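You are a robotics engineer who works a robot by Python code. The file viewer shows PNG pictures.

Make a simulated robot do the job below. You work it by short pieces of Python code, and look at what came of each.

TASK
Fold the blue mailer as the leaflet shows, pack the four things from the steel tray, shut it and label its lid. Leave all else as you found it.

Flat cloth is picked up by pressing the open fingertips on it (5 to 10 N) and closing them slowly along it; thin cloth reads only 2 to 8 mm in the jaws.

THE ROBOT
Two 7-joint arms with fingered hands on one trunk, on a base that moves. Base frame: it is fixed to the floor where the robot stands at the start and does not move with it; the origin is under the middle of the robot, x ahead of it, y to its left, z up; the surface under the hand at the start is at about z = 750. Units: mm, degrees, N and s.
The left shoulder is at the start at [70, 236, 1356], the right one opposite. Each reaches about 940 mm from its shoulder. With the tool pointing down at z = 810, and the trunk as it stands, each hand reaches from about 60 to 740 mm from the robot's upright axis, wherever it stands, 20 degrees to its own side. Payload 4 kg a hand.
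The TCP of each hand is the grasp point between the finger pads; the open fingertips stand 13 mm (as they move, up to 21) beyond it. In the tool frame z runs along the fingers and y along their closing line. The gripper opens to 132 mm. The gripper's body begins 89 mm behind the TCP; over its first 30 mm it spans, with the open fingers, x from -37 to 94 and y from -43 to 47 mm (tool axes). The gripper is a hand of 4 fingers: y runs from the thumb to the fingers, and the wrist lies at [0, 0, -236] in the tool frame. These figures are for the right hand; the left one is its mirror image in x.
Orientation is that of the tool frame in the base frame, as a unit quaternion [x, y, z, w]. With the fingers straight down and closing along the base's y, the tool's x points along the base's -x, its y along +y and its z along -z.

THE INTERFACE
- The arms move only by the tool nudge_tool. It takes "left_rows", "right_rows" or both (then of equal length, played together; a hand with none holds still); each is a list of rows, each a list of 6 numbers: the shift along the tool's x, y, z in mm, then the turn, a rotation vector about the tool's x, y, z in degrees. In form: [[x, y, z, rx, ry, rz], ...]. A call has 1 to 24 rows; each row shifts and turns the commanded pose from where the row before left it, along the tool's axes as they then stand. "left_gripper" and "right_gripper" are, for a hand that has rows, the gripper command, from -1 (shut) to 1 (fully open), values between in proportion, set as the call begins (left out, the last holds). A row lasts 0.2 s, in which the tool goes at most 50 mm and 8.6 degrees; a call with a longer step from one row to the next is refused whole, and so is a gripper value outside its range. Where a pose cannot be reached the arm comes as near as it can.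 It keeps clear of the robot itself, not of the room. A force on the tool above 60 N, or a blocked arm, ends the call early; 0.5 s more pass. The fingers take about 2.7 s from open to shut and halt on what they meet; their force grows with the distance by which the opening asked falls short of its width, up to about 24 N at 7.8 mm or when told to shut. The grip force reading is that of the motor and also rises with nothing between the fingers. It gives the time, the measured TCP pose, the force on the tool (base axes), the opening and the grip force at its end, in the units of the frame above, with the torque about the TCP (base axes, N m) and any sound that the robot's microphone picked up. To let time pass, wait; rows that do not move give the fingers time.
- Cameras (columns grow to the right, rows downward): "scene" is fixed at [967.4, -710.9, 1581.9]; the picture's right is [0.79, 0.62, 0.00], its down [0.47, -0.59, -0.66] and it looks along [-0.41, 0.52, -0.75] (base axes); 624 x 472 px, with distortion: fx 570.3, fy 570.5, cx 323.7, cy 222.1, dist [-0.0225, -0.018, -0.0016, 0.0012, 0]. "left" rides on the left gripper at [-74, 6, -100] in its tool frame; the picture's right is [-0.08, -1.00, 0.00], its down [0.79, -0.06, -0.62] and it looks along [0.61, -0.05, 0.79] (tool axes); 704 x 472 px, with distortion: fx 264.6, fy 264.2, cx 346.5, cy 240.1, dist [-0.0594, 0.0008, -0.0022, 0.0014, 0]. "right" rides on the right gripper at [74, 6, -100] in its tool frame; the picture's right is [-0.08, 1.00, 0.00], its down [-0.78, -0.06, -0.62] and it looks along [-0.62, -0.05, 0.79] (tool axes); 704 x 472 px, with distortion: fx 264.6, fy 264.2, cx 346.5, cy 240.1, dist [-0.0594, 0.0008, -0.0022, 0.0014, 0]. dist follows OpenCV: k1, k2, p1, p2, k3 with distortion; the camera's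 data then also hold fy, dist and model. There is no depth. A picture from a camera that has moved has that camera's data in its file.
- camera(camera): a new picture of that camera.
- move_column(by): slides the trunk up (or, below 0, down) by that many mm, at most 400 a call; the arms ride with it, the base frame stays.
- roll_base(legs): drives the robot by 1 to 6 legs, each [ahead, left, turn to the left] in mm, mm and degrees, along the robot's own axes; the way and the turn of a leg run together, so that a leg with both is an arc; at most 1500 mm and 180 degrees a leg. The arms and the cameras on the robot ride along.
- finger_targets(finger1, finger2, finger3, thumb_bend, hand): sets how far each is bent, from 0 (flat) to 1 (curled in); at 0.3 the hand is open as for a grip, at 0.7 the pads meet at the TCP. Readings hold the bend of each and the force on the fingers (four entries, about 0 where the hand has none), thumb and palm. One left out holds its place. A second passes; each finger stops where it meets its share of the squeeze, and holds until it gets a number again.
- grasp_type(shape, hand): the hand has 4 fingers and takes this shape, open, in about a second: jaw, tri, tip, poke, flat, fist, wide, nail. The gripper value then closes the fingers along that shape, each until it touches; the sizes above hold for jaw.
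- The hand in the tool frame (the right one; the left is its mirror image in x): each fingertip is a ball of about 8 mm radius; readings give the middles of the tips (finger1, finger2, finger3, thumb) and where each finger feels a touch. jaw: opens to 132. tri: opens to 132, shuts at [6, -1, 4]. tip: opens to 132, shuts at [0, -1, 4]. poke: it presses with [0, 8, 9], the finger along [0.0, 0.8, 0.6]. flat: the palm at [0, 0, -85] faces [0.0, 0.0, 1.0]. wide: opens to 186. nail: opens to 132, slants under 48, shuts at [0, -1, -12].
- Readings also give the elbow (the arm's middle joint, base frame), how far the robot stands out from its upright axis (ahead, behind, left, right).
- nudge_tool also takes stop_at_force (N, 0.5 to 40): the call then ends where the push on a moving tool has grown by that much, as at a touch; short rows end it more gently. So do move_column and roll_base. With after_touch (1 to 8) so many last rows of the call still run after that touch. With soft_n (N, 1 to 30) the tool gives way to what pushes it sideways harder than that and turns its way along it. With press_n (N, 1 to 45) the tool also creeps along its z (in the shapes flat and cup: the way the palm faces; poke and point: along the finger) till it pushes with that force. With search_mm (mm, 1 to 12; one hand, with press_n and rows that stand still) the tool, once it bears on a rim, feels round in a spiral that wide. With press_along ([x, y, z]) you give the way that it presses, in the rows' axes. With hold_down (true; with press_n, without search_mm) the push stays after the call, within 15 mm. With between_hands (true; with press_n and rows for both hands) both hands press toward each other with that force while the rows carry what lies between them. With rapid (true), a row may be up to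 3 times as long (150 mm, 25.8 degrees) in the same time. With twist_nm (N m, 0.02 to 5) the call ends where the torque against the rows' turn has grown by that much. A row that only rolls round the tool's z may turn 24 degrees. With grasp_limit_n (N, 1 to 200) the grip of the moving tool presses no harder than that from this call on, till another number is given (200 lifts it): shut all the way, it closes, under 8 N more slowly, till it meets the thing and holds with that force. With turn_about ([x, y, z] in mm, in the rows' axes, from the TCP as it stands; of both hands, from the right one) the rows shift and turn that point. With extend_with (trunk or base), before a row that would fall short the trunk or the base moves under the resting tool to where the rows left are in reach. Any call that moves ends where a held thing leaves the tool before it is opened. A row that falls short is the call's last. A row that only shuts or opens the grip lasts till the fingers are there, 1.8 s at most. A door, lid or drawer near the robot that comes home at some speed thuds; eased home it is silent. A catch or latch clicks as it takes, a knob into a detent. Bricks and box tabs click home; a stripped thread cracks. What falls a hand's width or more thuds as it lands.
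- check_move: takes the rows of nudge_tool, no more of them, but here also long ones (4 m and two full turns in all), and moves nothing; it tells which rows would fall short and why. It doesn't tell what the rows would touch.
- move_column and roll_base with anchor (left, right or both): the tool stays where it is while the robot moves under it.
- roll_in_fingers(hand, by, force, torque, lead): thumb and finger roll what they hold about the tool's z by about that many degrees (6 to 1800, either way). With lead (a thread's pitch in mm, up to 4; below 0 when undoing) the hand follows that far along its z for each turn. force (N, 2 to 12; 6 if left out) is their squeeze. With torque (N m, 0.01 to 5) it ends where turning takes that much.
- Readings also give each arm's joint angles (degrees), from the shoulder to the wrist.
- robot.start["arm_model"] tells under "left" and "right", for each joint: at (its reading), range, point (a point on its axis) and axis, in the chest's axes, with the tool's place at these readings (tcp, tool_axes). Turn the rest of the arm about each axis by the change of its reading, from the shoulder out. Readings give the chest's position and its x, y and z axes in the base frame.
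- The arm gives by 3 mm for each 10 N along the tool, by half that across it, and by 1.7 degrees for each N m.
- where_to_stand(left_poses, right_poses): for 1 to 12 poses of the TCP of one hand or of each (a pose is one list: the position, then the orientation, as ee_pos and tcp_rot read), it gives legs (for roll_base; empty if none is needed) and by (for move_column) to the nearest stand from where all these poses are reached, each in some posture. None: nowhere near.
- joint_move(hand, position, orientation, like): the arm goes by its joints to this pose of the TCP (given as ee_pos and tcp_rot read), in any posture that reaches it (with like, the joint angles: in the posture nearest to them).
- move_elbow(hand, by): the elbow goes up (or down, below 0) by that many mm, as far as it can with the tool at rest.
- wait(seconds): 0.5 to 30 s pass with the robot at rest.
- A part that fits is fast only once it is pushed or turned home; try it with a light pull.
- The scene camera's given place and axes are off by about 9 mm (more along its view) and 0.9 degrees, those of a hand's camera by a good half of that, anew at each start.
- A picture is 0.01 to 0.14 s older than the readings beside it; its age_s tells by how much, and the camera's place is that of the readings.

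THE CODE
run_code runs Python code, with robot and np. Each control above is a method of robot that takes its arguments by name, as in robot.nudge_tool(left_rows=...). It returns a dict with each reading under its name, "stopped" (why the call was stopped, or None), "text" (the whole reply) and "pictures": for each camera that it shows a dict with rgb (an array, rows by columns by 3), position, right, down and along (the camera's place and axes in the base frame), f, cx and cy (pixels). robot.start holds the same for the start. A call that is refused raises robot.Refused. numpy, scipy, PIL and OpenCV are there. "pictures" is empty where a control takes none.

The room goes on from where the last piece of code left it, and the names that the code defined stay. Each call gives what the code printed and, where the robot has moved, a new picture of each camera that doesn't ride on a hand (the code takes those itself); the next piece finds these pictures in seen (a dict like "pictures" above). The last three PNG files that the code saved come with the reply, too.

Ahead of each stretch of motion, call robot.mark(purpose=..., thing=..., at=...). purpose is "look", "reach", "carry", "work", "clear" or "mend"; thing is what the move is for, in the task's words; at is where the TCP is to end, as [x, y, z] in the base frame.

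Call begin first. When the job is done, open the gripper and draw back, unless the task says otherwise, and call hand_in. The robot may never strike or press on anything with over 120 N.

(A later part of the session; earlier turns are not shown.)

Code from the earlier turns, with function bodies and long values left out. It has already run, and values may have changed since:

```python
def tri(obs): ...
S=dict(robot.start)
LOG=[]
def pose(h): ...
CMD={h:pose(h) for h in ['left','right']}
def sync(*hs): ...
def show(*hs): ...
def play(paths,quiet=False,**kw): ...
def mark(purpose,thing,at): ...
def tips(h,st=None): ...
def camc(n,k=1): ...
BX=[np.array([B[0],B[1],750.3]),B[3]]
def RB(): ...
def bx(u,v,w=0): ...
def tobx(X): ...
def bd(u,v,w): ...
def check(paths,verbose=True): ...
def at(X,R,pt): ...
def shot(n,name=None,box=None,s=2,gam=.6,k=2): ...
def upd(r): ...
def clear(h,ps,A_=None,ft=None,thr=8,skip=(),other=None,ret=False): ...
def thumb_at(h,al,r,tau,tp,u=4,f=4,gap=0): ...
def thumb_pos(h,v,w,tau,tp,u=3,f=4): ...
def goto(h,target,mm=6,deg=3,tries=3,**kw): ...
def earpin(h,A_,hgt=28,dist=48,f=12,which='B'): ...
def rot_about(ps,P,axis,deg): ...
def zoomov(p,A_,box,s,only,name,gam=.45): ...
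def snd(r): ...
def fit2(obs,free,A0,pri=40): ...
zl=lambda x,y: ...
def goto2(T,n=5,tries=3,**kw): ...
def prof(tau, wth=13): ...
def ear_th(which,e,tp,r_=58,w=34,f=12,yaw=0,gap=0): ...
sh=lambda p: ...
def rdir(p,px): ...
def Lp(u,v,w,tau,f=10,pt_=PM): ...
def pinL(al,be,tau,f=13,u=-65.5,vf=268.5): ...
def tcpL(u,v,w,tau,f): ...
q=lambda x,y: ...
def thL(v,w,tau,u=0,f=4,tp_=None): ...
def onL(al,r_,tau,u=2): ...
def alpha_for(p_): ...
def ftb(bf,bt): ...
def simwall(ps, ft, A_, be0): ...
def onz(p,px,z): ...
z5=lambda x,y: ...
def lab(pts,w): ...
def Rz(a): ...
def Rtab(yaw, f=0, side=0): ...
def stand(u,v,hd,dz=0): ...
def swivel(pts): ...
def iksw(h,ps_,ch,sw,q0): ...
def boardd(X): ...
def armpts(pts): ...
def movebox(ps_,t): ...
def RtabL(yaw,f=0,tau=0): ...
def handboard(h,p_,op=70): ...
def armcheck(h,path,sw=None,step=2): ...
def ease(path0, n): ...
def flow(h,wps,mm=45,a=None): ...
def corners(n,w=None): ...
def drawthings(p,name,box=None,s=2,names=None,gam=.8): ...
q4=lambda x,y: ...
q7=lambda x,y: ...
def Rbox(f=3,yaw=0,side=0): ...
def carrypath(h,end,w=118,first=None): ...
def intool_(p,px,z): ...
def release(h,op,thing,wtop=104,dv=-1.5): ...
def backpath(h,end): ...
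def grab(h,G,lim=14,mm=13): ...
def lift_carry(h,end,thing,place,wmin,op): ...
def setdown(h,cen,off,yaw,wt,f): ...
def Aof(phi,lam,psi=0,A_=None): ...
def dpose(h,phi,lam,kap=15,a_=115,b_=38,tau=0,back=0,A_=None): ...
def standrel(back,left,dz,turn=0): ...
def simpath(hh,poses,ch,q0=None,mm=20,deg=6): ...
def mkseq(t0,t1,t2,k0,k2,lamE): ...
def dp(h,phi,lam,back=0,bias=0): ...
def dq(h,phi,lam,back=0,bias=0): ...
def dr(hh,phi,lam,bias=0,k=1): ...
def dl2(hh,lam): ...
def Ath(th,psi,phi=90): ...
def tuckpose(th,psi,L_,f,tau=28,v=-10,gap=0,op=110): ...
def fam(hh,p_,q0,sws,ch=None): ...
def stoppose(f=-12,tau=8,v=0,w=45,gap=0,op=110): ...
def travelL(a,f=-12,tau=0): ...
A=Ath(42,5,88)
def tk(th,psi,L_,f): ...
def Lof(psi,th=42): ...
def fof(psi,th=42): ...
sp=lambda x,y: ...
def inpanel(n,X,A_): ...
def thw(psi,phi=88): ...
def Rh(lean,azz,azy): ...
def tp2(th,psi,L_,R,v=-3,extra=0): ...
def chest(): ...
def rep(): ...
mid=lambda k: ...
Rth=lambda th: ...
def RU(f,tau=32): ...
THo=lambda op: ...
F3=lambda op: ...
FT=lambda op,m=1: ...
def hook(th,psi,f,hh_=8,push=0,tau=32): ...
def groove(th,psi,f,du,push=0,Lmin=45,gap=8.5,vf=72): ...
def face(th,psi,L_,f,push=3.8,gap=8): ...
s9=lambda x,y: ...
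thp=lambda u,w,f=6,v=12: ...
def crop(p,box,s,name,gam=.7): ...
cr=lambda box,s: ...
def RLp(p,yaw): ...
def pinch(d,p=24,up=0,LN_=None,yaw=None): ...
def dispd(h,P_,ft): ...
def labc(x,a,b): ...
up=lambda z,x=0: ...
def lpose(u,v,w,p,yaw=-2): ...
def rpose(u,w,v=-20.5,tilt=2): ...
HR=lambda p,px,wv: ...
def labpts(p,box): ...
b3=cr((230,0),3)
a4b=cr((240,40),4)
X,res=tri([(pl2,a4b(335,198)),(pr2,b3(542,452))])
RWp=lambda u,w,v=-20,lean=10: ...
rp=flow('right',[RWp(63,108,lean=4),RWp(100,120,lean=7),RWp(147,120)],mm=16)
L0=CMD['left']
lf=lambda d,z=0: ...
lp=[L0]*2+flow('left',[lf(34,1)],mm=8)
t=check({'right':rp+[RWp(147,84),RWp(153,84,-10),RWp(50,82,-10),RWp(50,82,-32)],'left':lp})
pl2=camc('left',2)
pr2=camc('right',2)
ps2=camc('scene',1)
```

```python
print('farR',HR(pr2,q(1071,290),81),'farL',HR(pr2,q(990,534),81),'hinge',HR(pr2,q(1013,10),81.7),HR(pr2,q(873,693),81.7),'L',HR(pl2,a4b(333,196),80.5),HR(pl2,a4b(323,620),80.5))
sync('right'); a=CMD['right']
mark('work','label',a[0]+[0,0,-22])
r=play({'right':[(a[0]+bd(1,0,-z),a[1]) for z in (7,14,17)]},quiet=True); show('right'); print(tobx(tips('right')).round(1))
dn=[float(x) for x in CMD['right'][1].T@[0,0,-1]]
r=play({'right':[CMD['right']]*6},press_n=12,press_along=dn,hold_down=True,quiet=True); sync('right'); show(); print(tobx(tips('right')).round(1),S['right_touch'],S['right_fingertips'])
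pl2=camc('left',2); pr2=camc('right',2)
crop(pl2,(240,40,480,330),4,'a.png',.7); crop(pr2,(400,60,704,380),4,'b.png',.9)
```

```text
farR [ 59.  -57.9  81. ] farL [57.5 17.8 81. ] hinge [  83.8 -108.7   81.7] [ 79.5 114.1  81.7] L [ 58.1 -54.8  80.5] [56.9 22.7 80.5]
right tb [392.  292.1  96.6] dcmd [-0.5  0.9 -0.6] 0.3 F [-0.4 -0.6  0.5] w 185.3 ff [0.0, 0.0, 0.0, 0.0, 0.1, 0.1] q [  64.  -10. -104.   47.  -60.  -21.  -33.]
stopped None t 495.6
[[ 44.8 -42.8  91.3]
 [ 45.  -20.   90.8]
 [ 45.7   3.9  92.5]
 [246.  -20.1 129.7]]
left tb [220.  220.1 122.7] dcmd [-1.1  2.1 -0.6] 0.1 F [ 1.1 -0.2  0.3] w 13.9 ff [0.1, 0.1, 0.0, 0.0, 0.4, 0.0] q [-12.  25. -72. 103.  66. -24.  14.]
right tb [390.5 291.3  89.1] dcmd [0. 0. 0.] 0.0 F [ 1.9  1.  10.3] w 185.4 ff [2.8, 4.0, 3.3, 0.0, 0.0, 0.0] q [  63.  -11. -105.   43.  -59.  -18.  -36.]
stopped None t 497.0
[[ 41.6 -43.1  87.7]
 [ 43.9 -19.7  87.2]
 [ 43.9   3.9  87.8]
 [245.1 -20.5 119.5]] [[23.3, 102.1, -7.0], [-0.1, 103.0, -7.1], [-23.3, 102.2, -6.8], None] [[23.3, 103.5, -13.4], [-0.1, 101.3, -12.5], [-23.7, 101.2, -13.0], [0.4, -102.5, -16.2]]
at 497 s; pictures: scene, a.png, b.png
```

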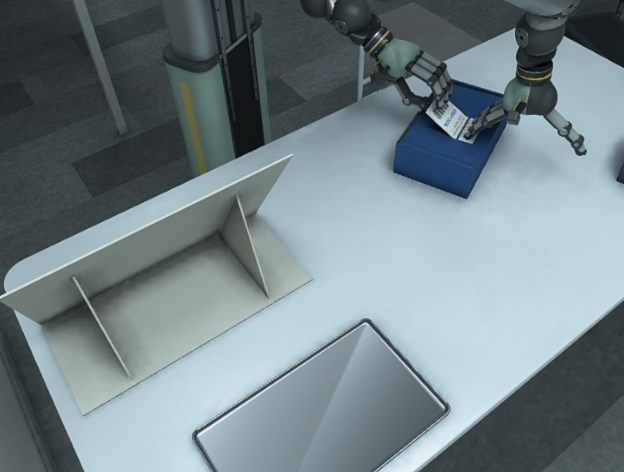

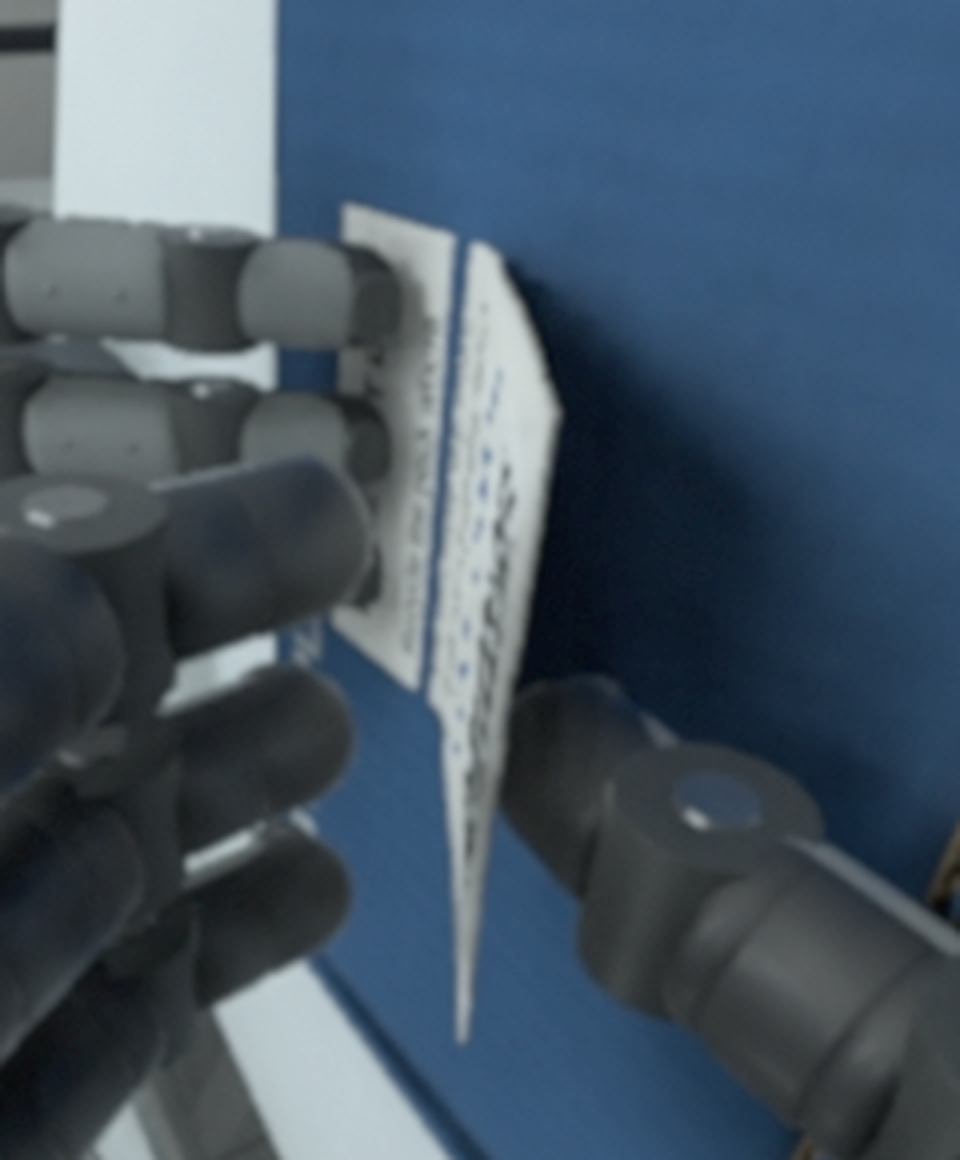

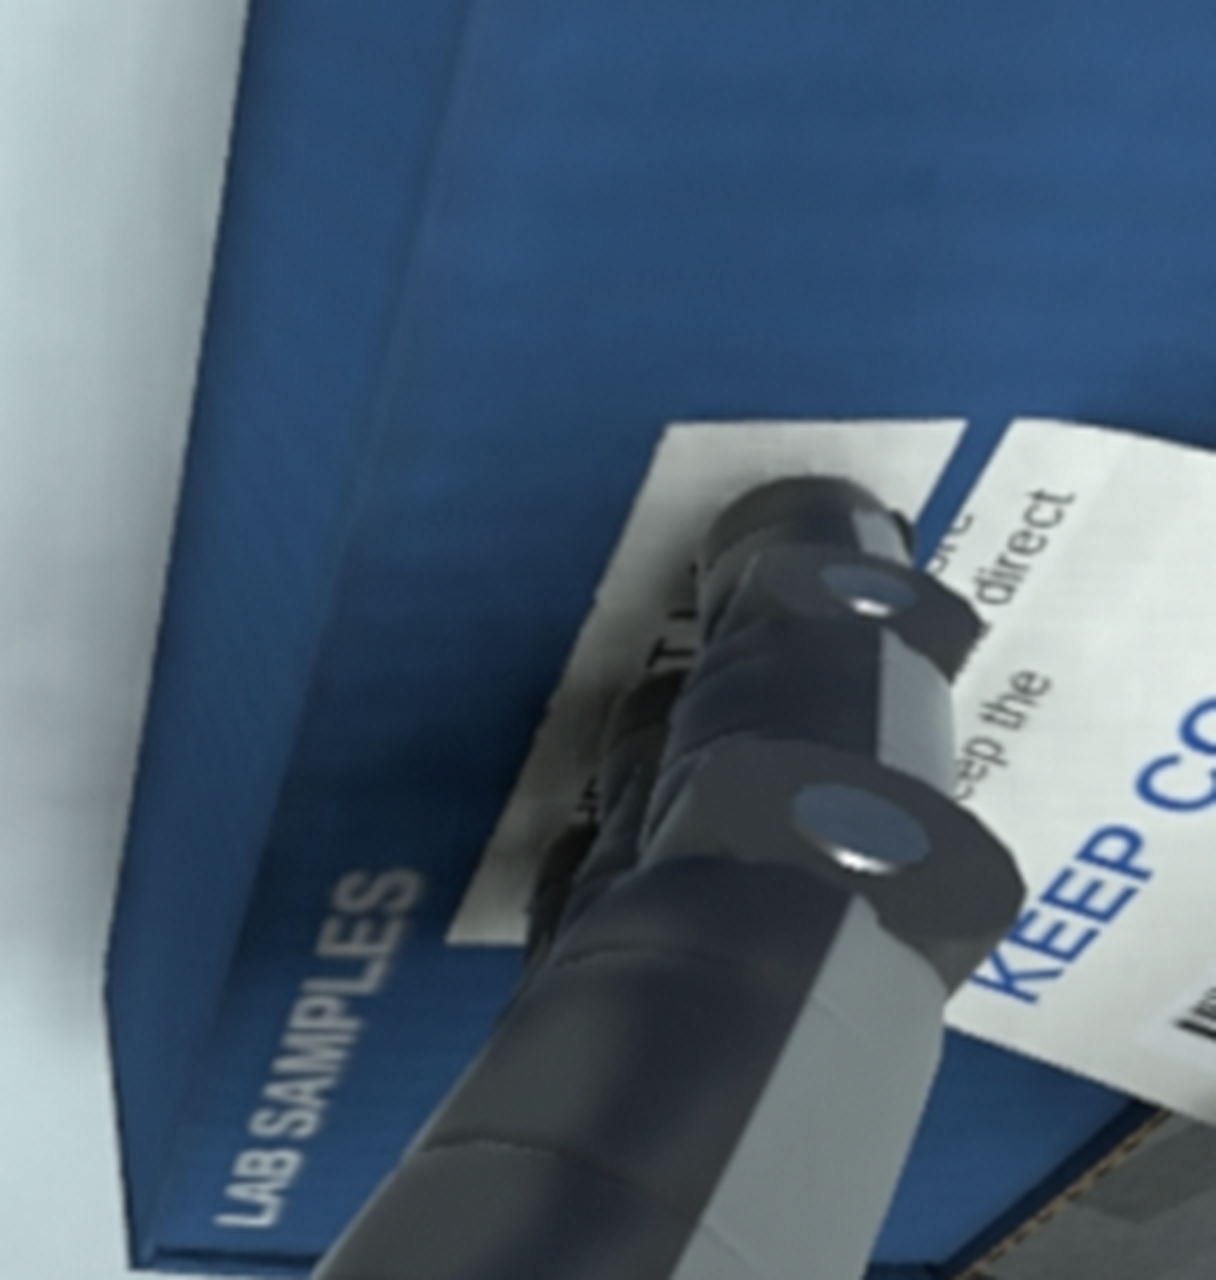

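```python
b4=cr((400,60),4); print('farR',HR(pr2,b4(668,423),81),'farL',HR(pr2,b4(445,943),81),'hinge',HR(pr2,b4(468,10),81.7),HR(pr2,b4(152,1248),81.7))
sync('left'); L0=CMD['left']; lf=lambda d,z=0:(L0[0]+bd(d,0,z),L0[1])
mark('clear','label',lf(-30)[0])
r=play({'left':[lf(-3),lf(-8,-.3),lf(-12,-.5)]},quiet=True); show(); print(S['left_touch'])
pl3=camc('left',1); pr3=camc('right',1)
crop(pl3,(240,40,480,330),4,'a.png',.7); crop(pr3,(400,60,704,380),4,'b.png',.9)
```

```text
farR [ 56.  -58.1  81. ] farL [54.6 16.6 81. ] hinge [ 83.9 -92.3  81.7] [ 80.4 110.7  81.7]
left tb [212.9 215.4 122.5] dcmd [3.8 0.2 0.3] 0.2 F [ 4.   0.9 -2.9] w 13.6 ff [0.1, 0.1, 0.0, 0.0, 0.4, 0.0] q [-13.  25. -72. 103.  67. -23.  13.]
right tb [388.7 290.4  86.7] dcmd [-1.7 -1.  -2.4] 0.5 F [-2.4 -1.1 11.1] w 185.7 ff [1.9, 6.6, 2.4, 0.0, 0.0, 0.0] q [  62.  -12. -105.   42.  -59.  -18.  -36.]
stopped None t 498.2
[None, None, None, [-0.1, -9.0, 3.8]]
at 498 s; pictures: scene, a.png, b.png
```

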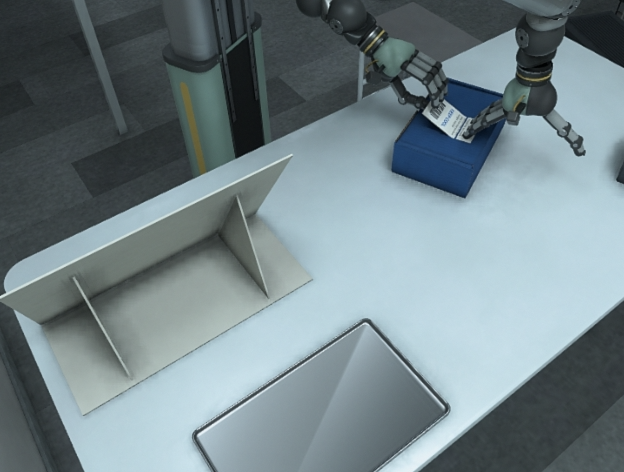

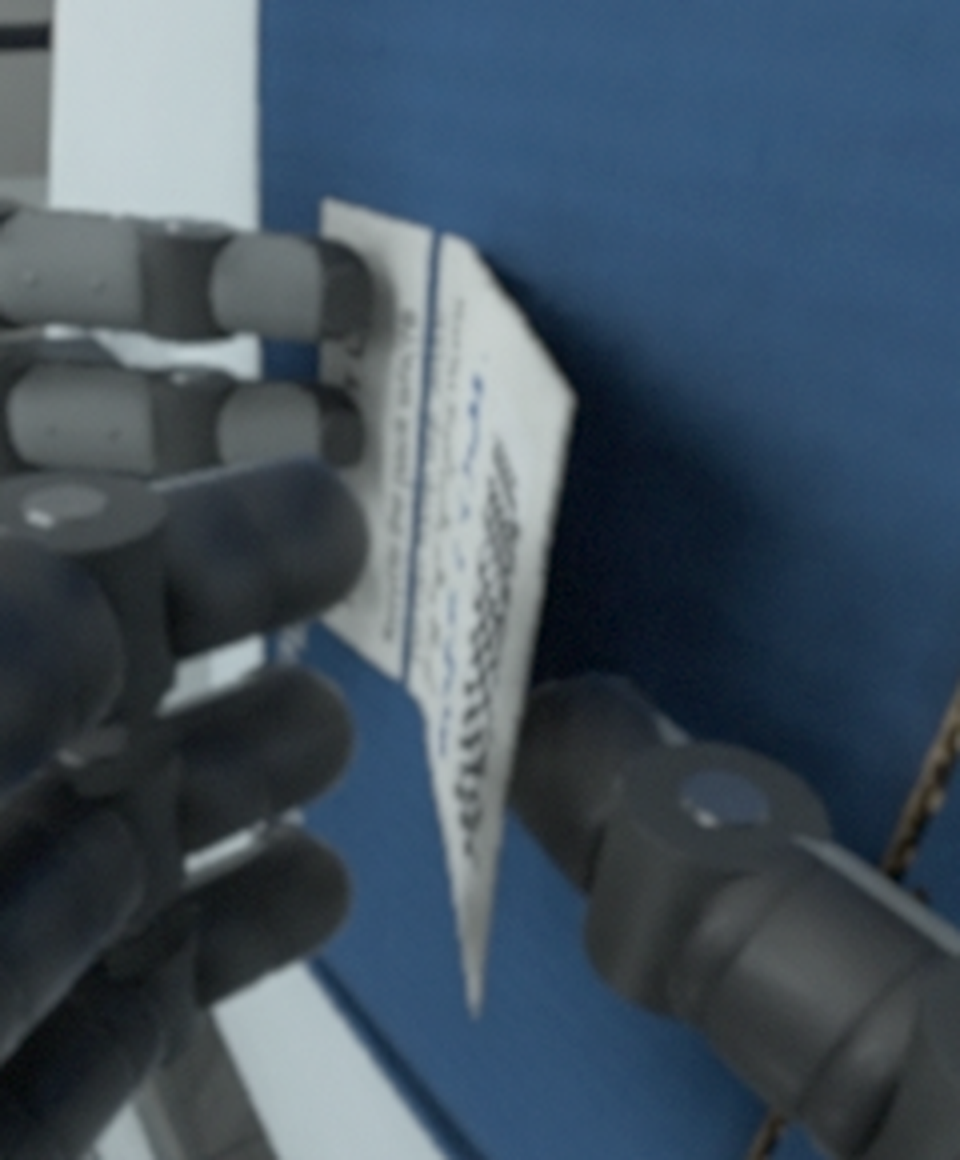

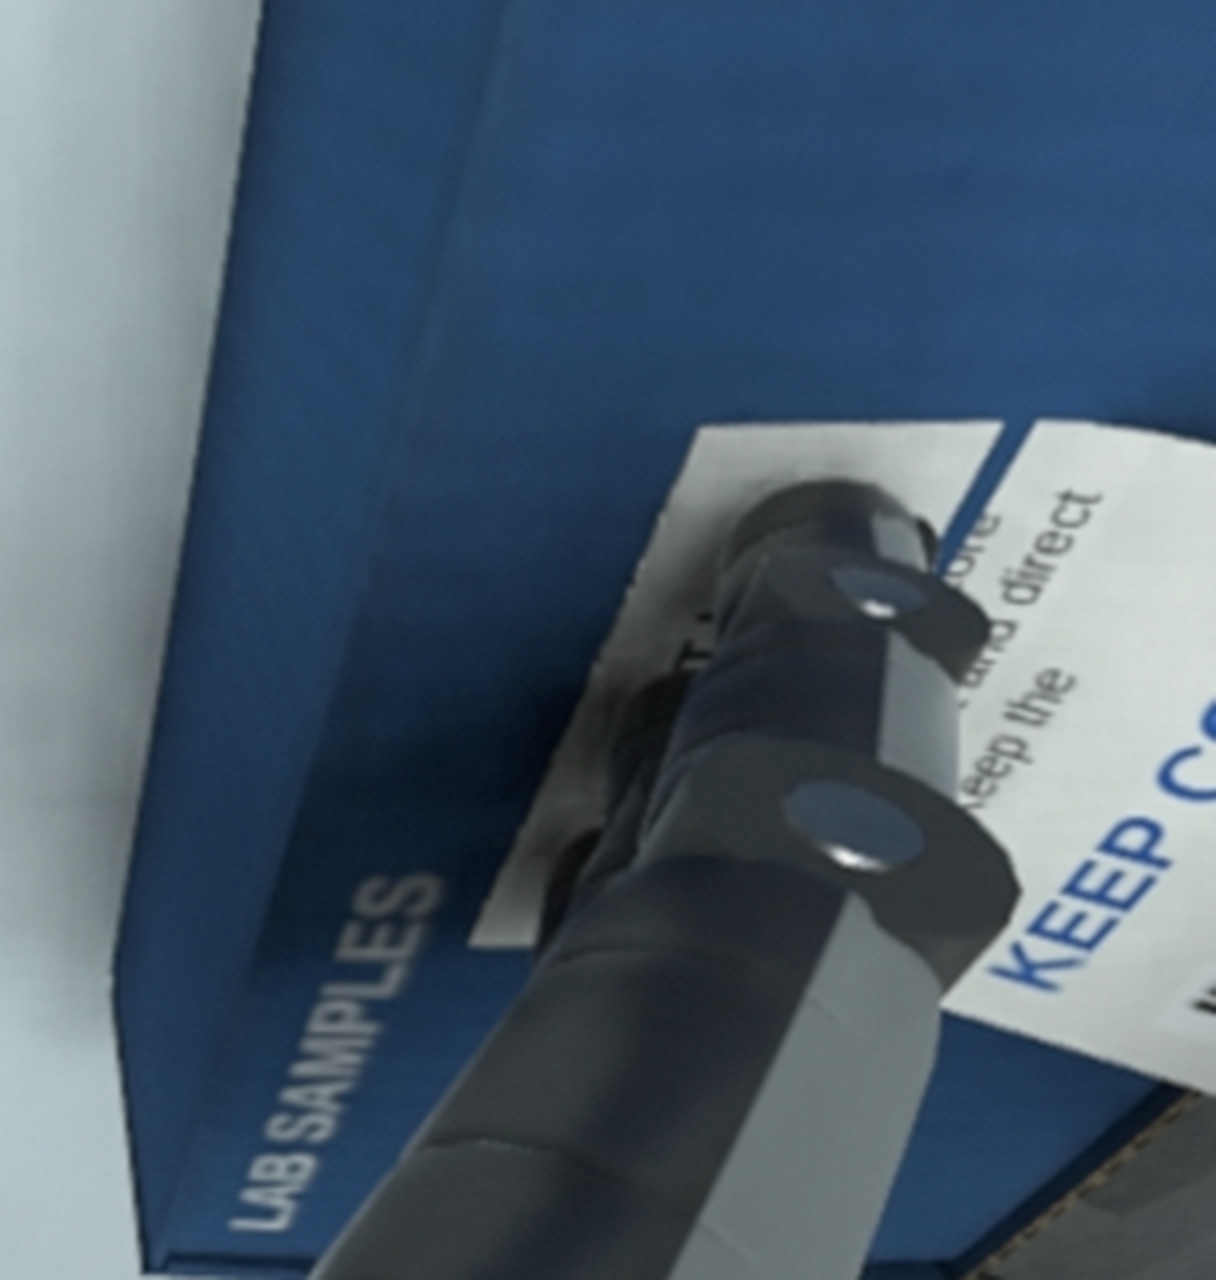

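```python
TL=np.array(S['left_fingertips'][3]); print(TL,tobx(tips('left')).round(1),'cmd',tobx(CMD['left'][0]+CMD['left'][1]@TL))
C0=tobx(CMD['left'][0]+CMD['left'][1]@TL); ftl=S['left_fingertips']; ftr=S['right_fingertips']
A.update(du=-0.5); Ash=Ath(-1.6,91,88)
tpl=lambda du,dw,p:at(bx(C0[0]+du,C0[1],C0[2]+dw),RLp(p,0),TL)
W=[tpl(-.5,0,41),tpl(-1,0,49),tpl(-1.5,0,57),tpl(-2,0,65),tpl(-2.5,0,72),tpl(-3,0,77)]
W2=[tpl(-3-d,0,77) for d in (3,6,9,12,15)]
for P_ in W: print(clear('left',P_,Ash,ft=ftl,thr=45,skip=('dL','eBL','iL','sL','base','dR','B','oL','eFL','F','tuck'),other=('right',pose('right'),ftr)))
t=check({'left':W+W2})
```

```text
[  0.3 -17.7   3.2] [[-34.9 -39.5 131.4]
 [-35.1 -17.  131.8]
 [-35.5   5.5 132. ]
 [-54.1 -16.6 105.9]] cmd [-57.6 -15.2 105.6]
lid:thD+17
lid:thtip+17
lid:thtip+17
lid:thtip+17
lid:thtip+17
lid:thtip+17
11 rows: every row is in reach
left fingertips at the last pose, as now bent (base frame): [[543.0, 131.0, 861.0], [540.0, 154.0, 861.0], [535.0, 177.0, 861.0], [508.0, 149.0, 855.0]]
at 498 s; pictures: scene
```

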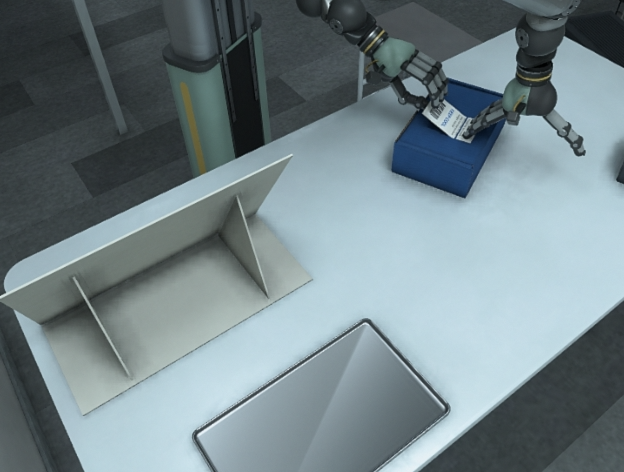

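```python
mark('clear','label',W2[-1][0])
r=play({'left':W},quiet=True); show(); print(S['left_touch'],tobx(tips('left')[3]),RB().T@np.array(S['left_contact_force']))
pl3=camc('left',1); ps3=camc('scene',1); pr3=camc('right',1)
crop(pl3,(200,40,480,330),4,'a.png',.7); crop(ps3,(385,60,505,170),9,'c.png',.8)
```

```text
left tb [216.1 216.1 112.9] dcmd [ 1.  -1.8  0.2] 0.2 F [-0.1 -0.9 -0.2] w 13.8 ff [0.0, 0.0, 0.1, 0.0, 0.4, 0.0] q [ -7.  17. -52. 112.  51. -84.   1.]
right tb [387.6 291.2  86.8] dcmd [-2.9 -0.1 -2.3] 0.6 F [-2. -1. 12.] w 185.2 ff [4.1, 3.7, 4.2, 0.0, 0.1, 0.1] q [  62.  -12. -105.   42.  -60.  -18.  -36.]
stopped None t 499.9
[None, None, None, [0.1, -7.5, -0.3]] [-59.6 -17.5 105.1] [-0.4 -0.8 -0.2]
at 500 s; pictures: scene, a.png, c.png
```

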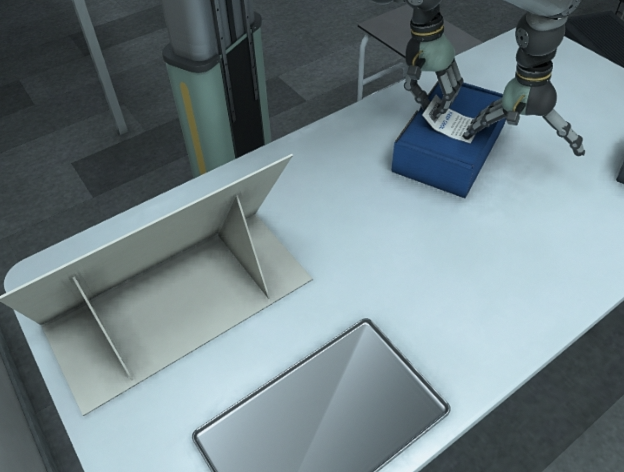

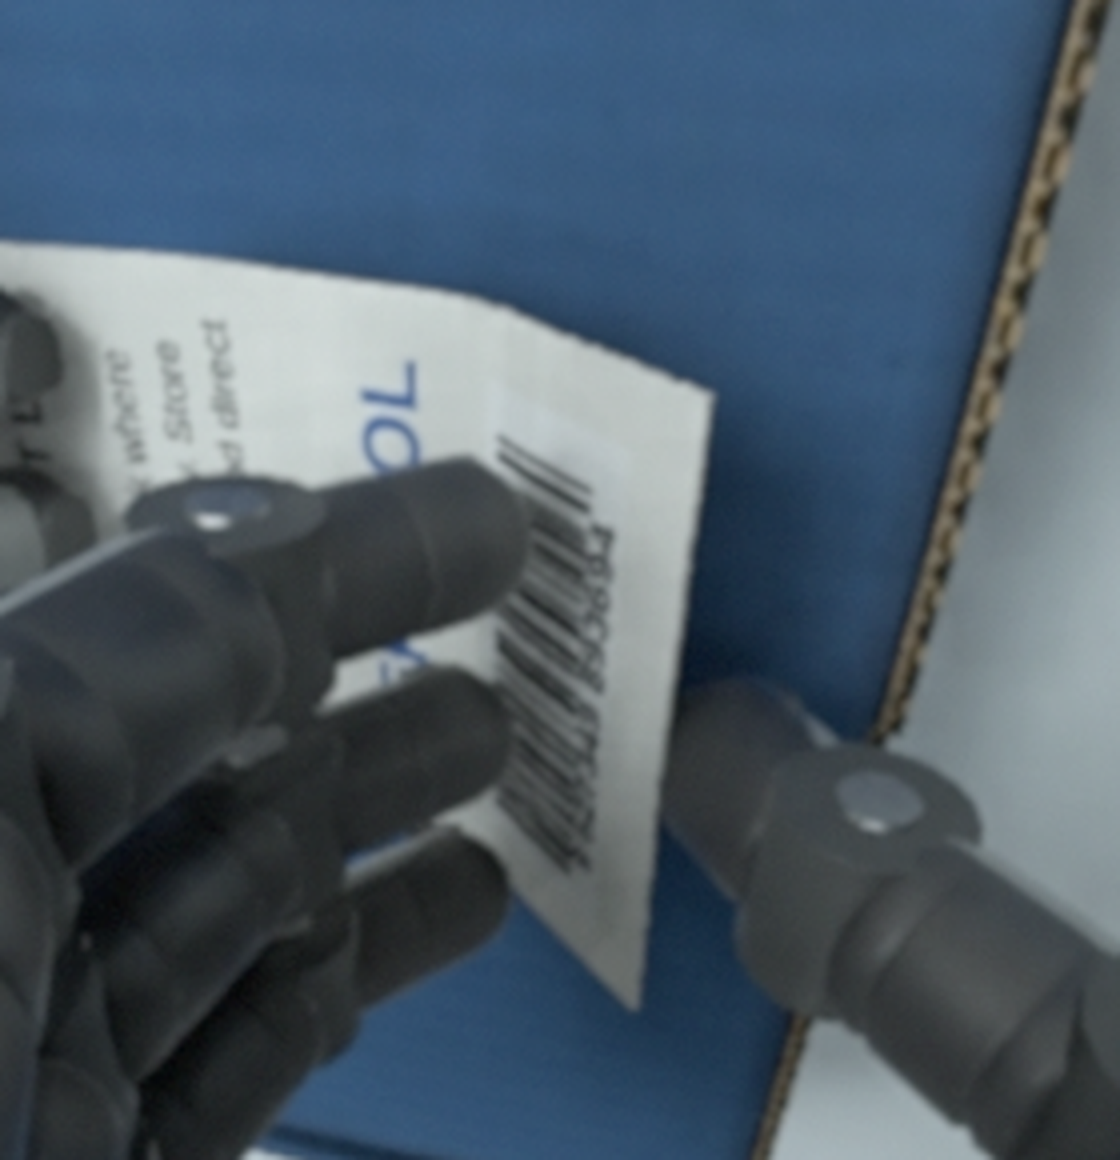

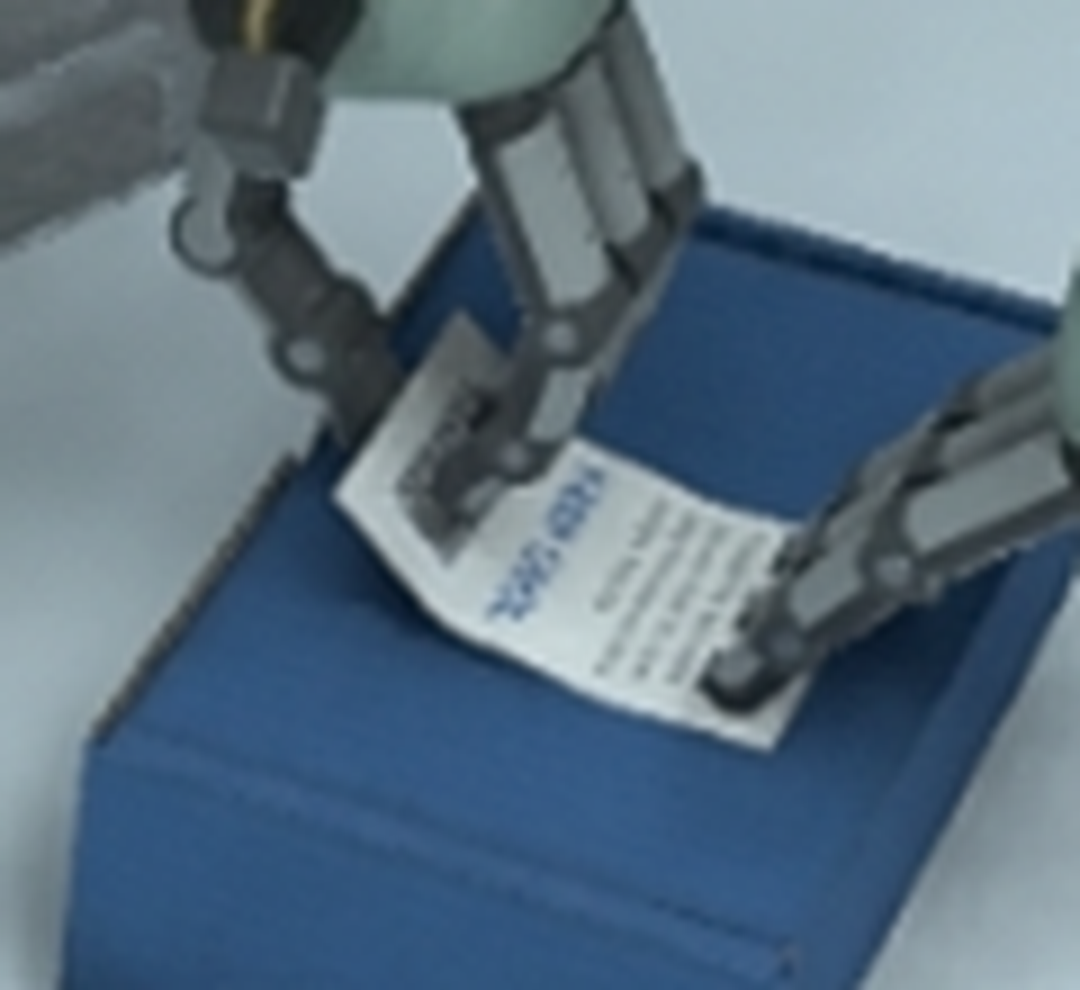

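```python
W2=[tpl(-3-d,-.15*d,77) for d in (3,6,9,12,15)]
r=play({'left':W2},stop_at_force=7,quiet=True); show(); print(S['left_touch'],tobx(tips('left')[3]),RB().T@np.array(S['left_contact_force']))
pl3=camc('left',1); ps3=camc('scene',1); pr3=camc('right',1)
crop(pl3,(200,40,480,330),4,'a.png',.7); crop(ps3,(385,60,505,170),9,'c.png',.8)
```

```text
left tb [202.4 212.  109.6] dcmd [ 1.   0.2 -0.9] 0.2 F [-0.  -0.2 -0.4] w 13.8 ff [0.0, 0.0, 0.0, 0.0, 0.1, 0.0] q [ -8.  19. -53. 113.  52. -83.   2.]
right tb [388.8 291.3  87.4] dcmd [-1.6 -0.  -1.7] 0.7 F [-3.6 -2.  12.2] w 184.1 ff [3.7, 4.2, 4.4, 0.0, 0.1, 0.0] q [  62.  -12. -105.   42.  -60.  -17.  -36.]
stopped None t 501.5
Traceback (most recent call last):
  File "code281", line 2, in <module>
    r=play({'left':W2},stop_at_force=7,quiet=True); show(); print(S['left_touch'],tobx(tips('left')[3]),RB().T@np.array(S['left_contact_force']))
                                                                  ~^^^^^^^^^^^^^^
KeyError: 'left_touch'
at 501 s; pictures: scene
```

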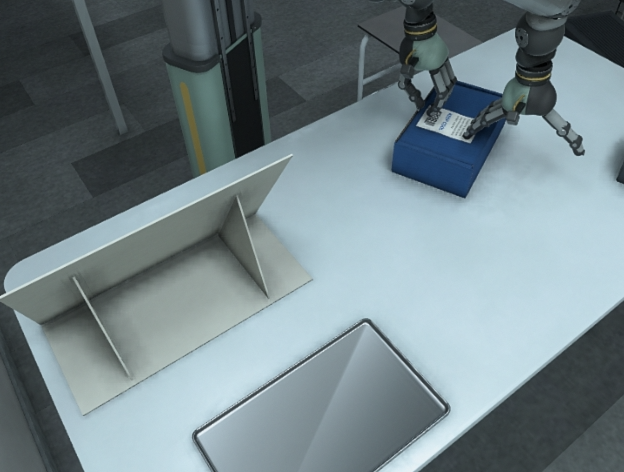

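```python
pl3=camc('left',3); ps3=camc('scene',3); pr3=camc('right',3)
crop(pl3,(0,0,704,472),2,'a.png',.7); crop(ps3,(380,60,520,205),7,'c.png',.8); crop(pr3,(400,60,704,380),4,'b.png',.9)
```

```text
at 501 s; pictures: a.png, c.png, b.png
```

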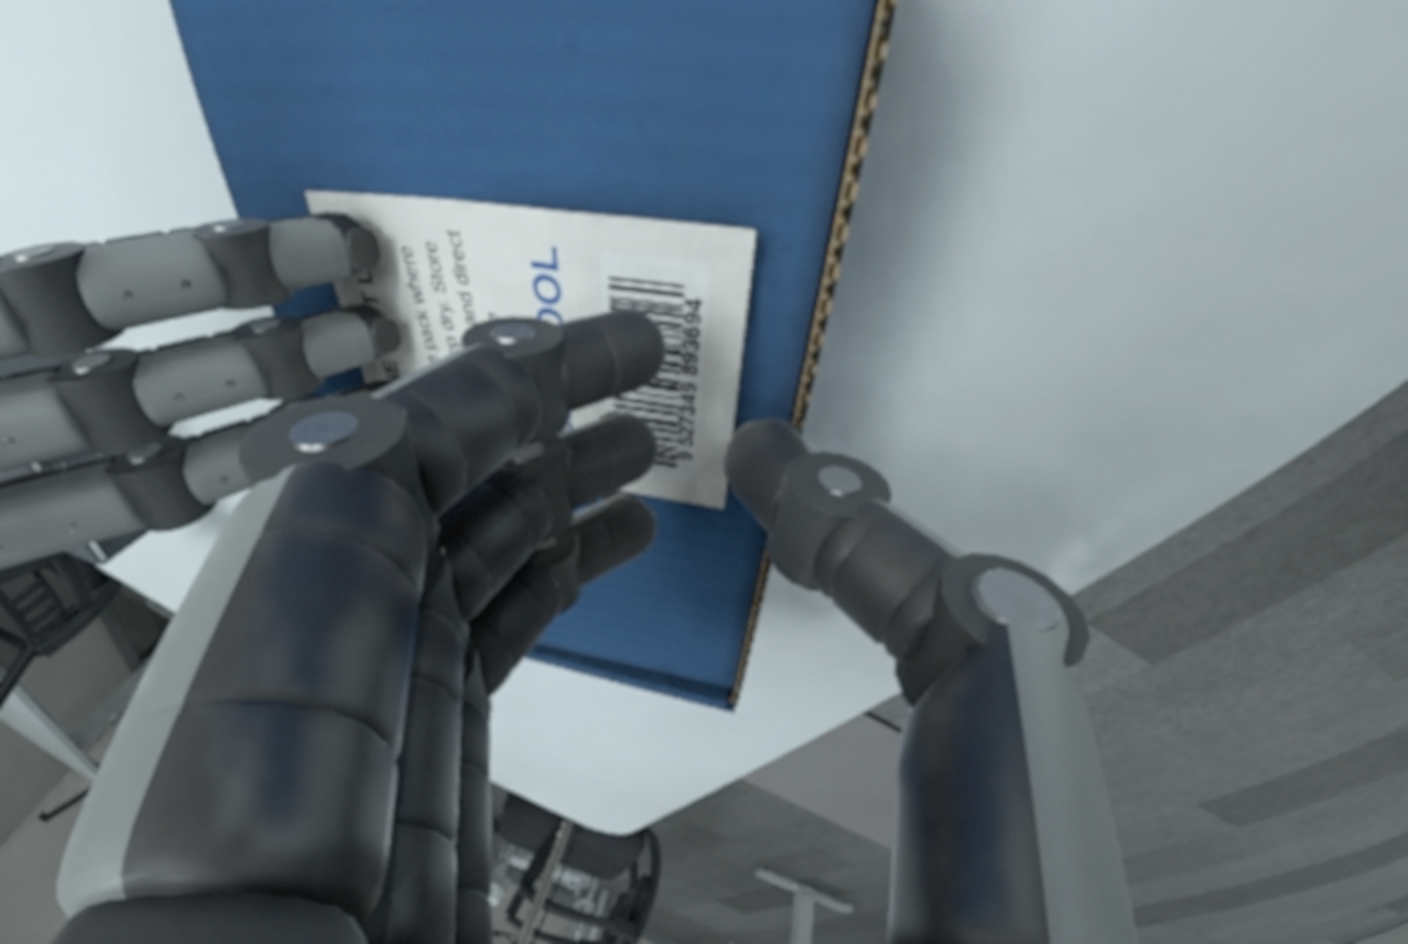

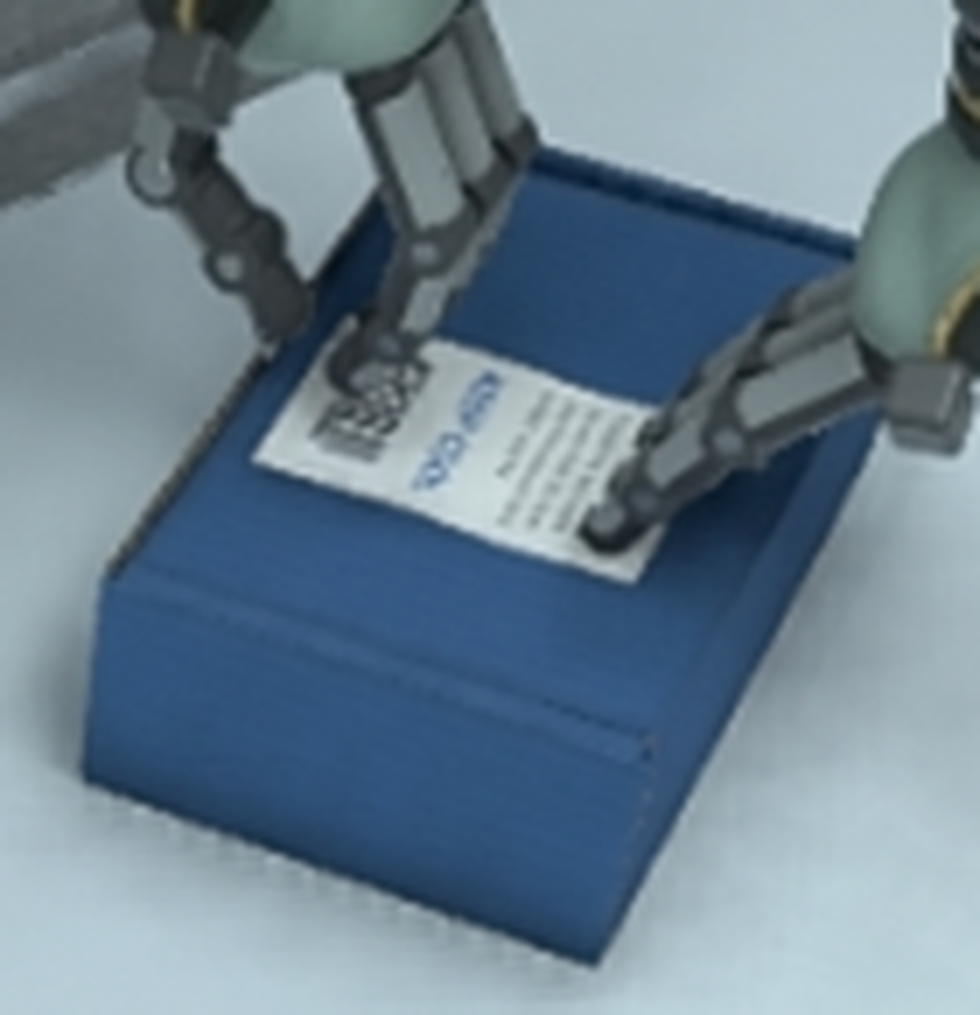

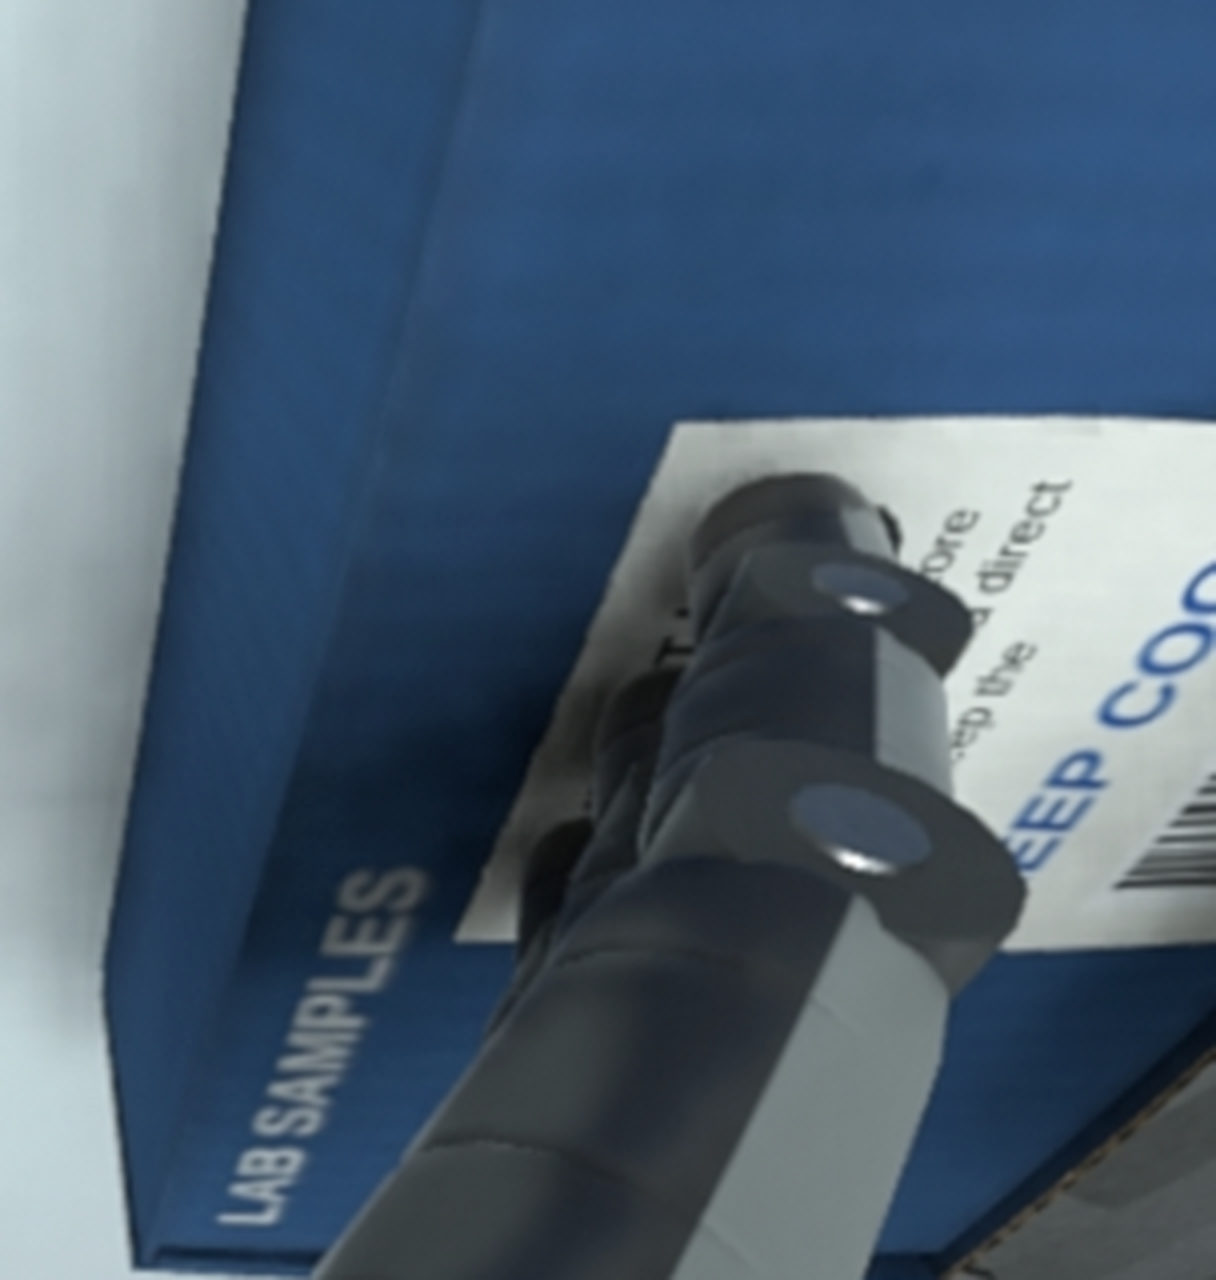

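```python
ps=shot('scene',s=2); pl=shot('left',s=2); pr=shot('right',s=2)
for h in ['left','right']:
    print(h,'TCP',tobx(pose(h)[0]).round(1),'tips',tobx(tips(h)).round(1).tolist())
print(BX, RB())
```

```text
left TCP [-58.1 -15.7 109.6] tips [[-43.2, -38.3, 107.4], [-43.0, -15.8, 107.8], [-43.1, 6.7, 108.2], [-73.8, -15.7, 101.8]]
right TCP [144.4 -19.2  87.4] tips [[41.7, -42.3, 86.0], [41.8, -19.1, 86.0], [42.6, 3.7, 87.1], [244.0, -19.5, 116.7]]
[array([579.8, 178. , 750. ]), np.float64(9.597228687573116)] [[ 1.  -0.2  0. ]
 [ 0.2  1.   0. ]
 [ 0.   0.   1. ]]
at 501 s; pictures: scene.png, left.png, right.png
```

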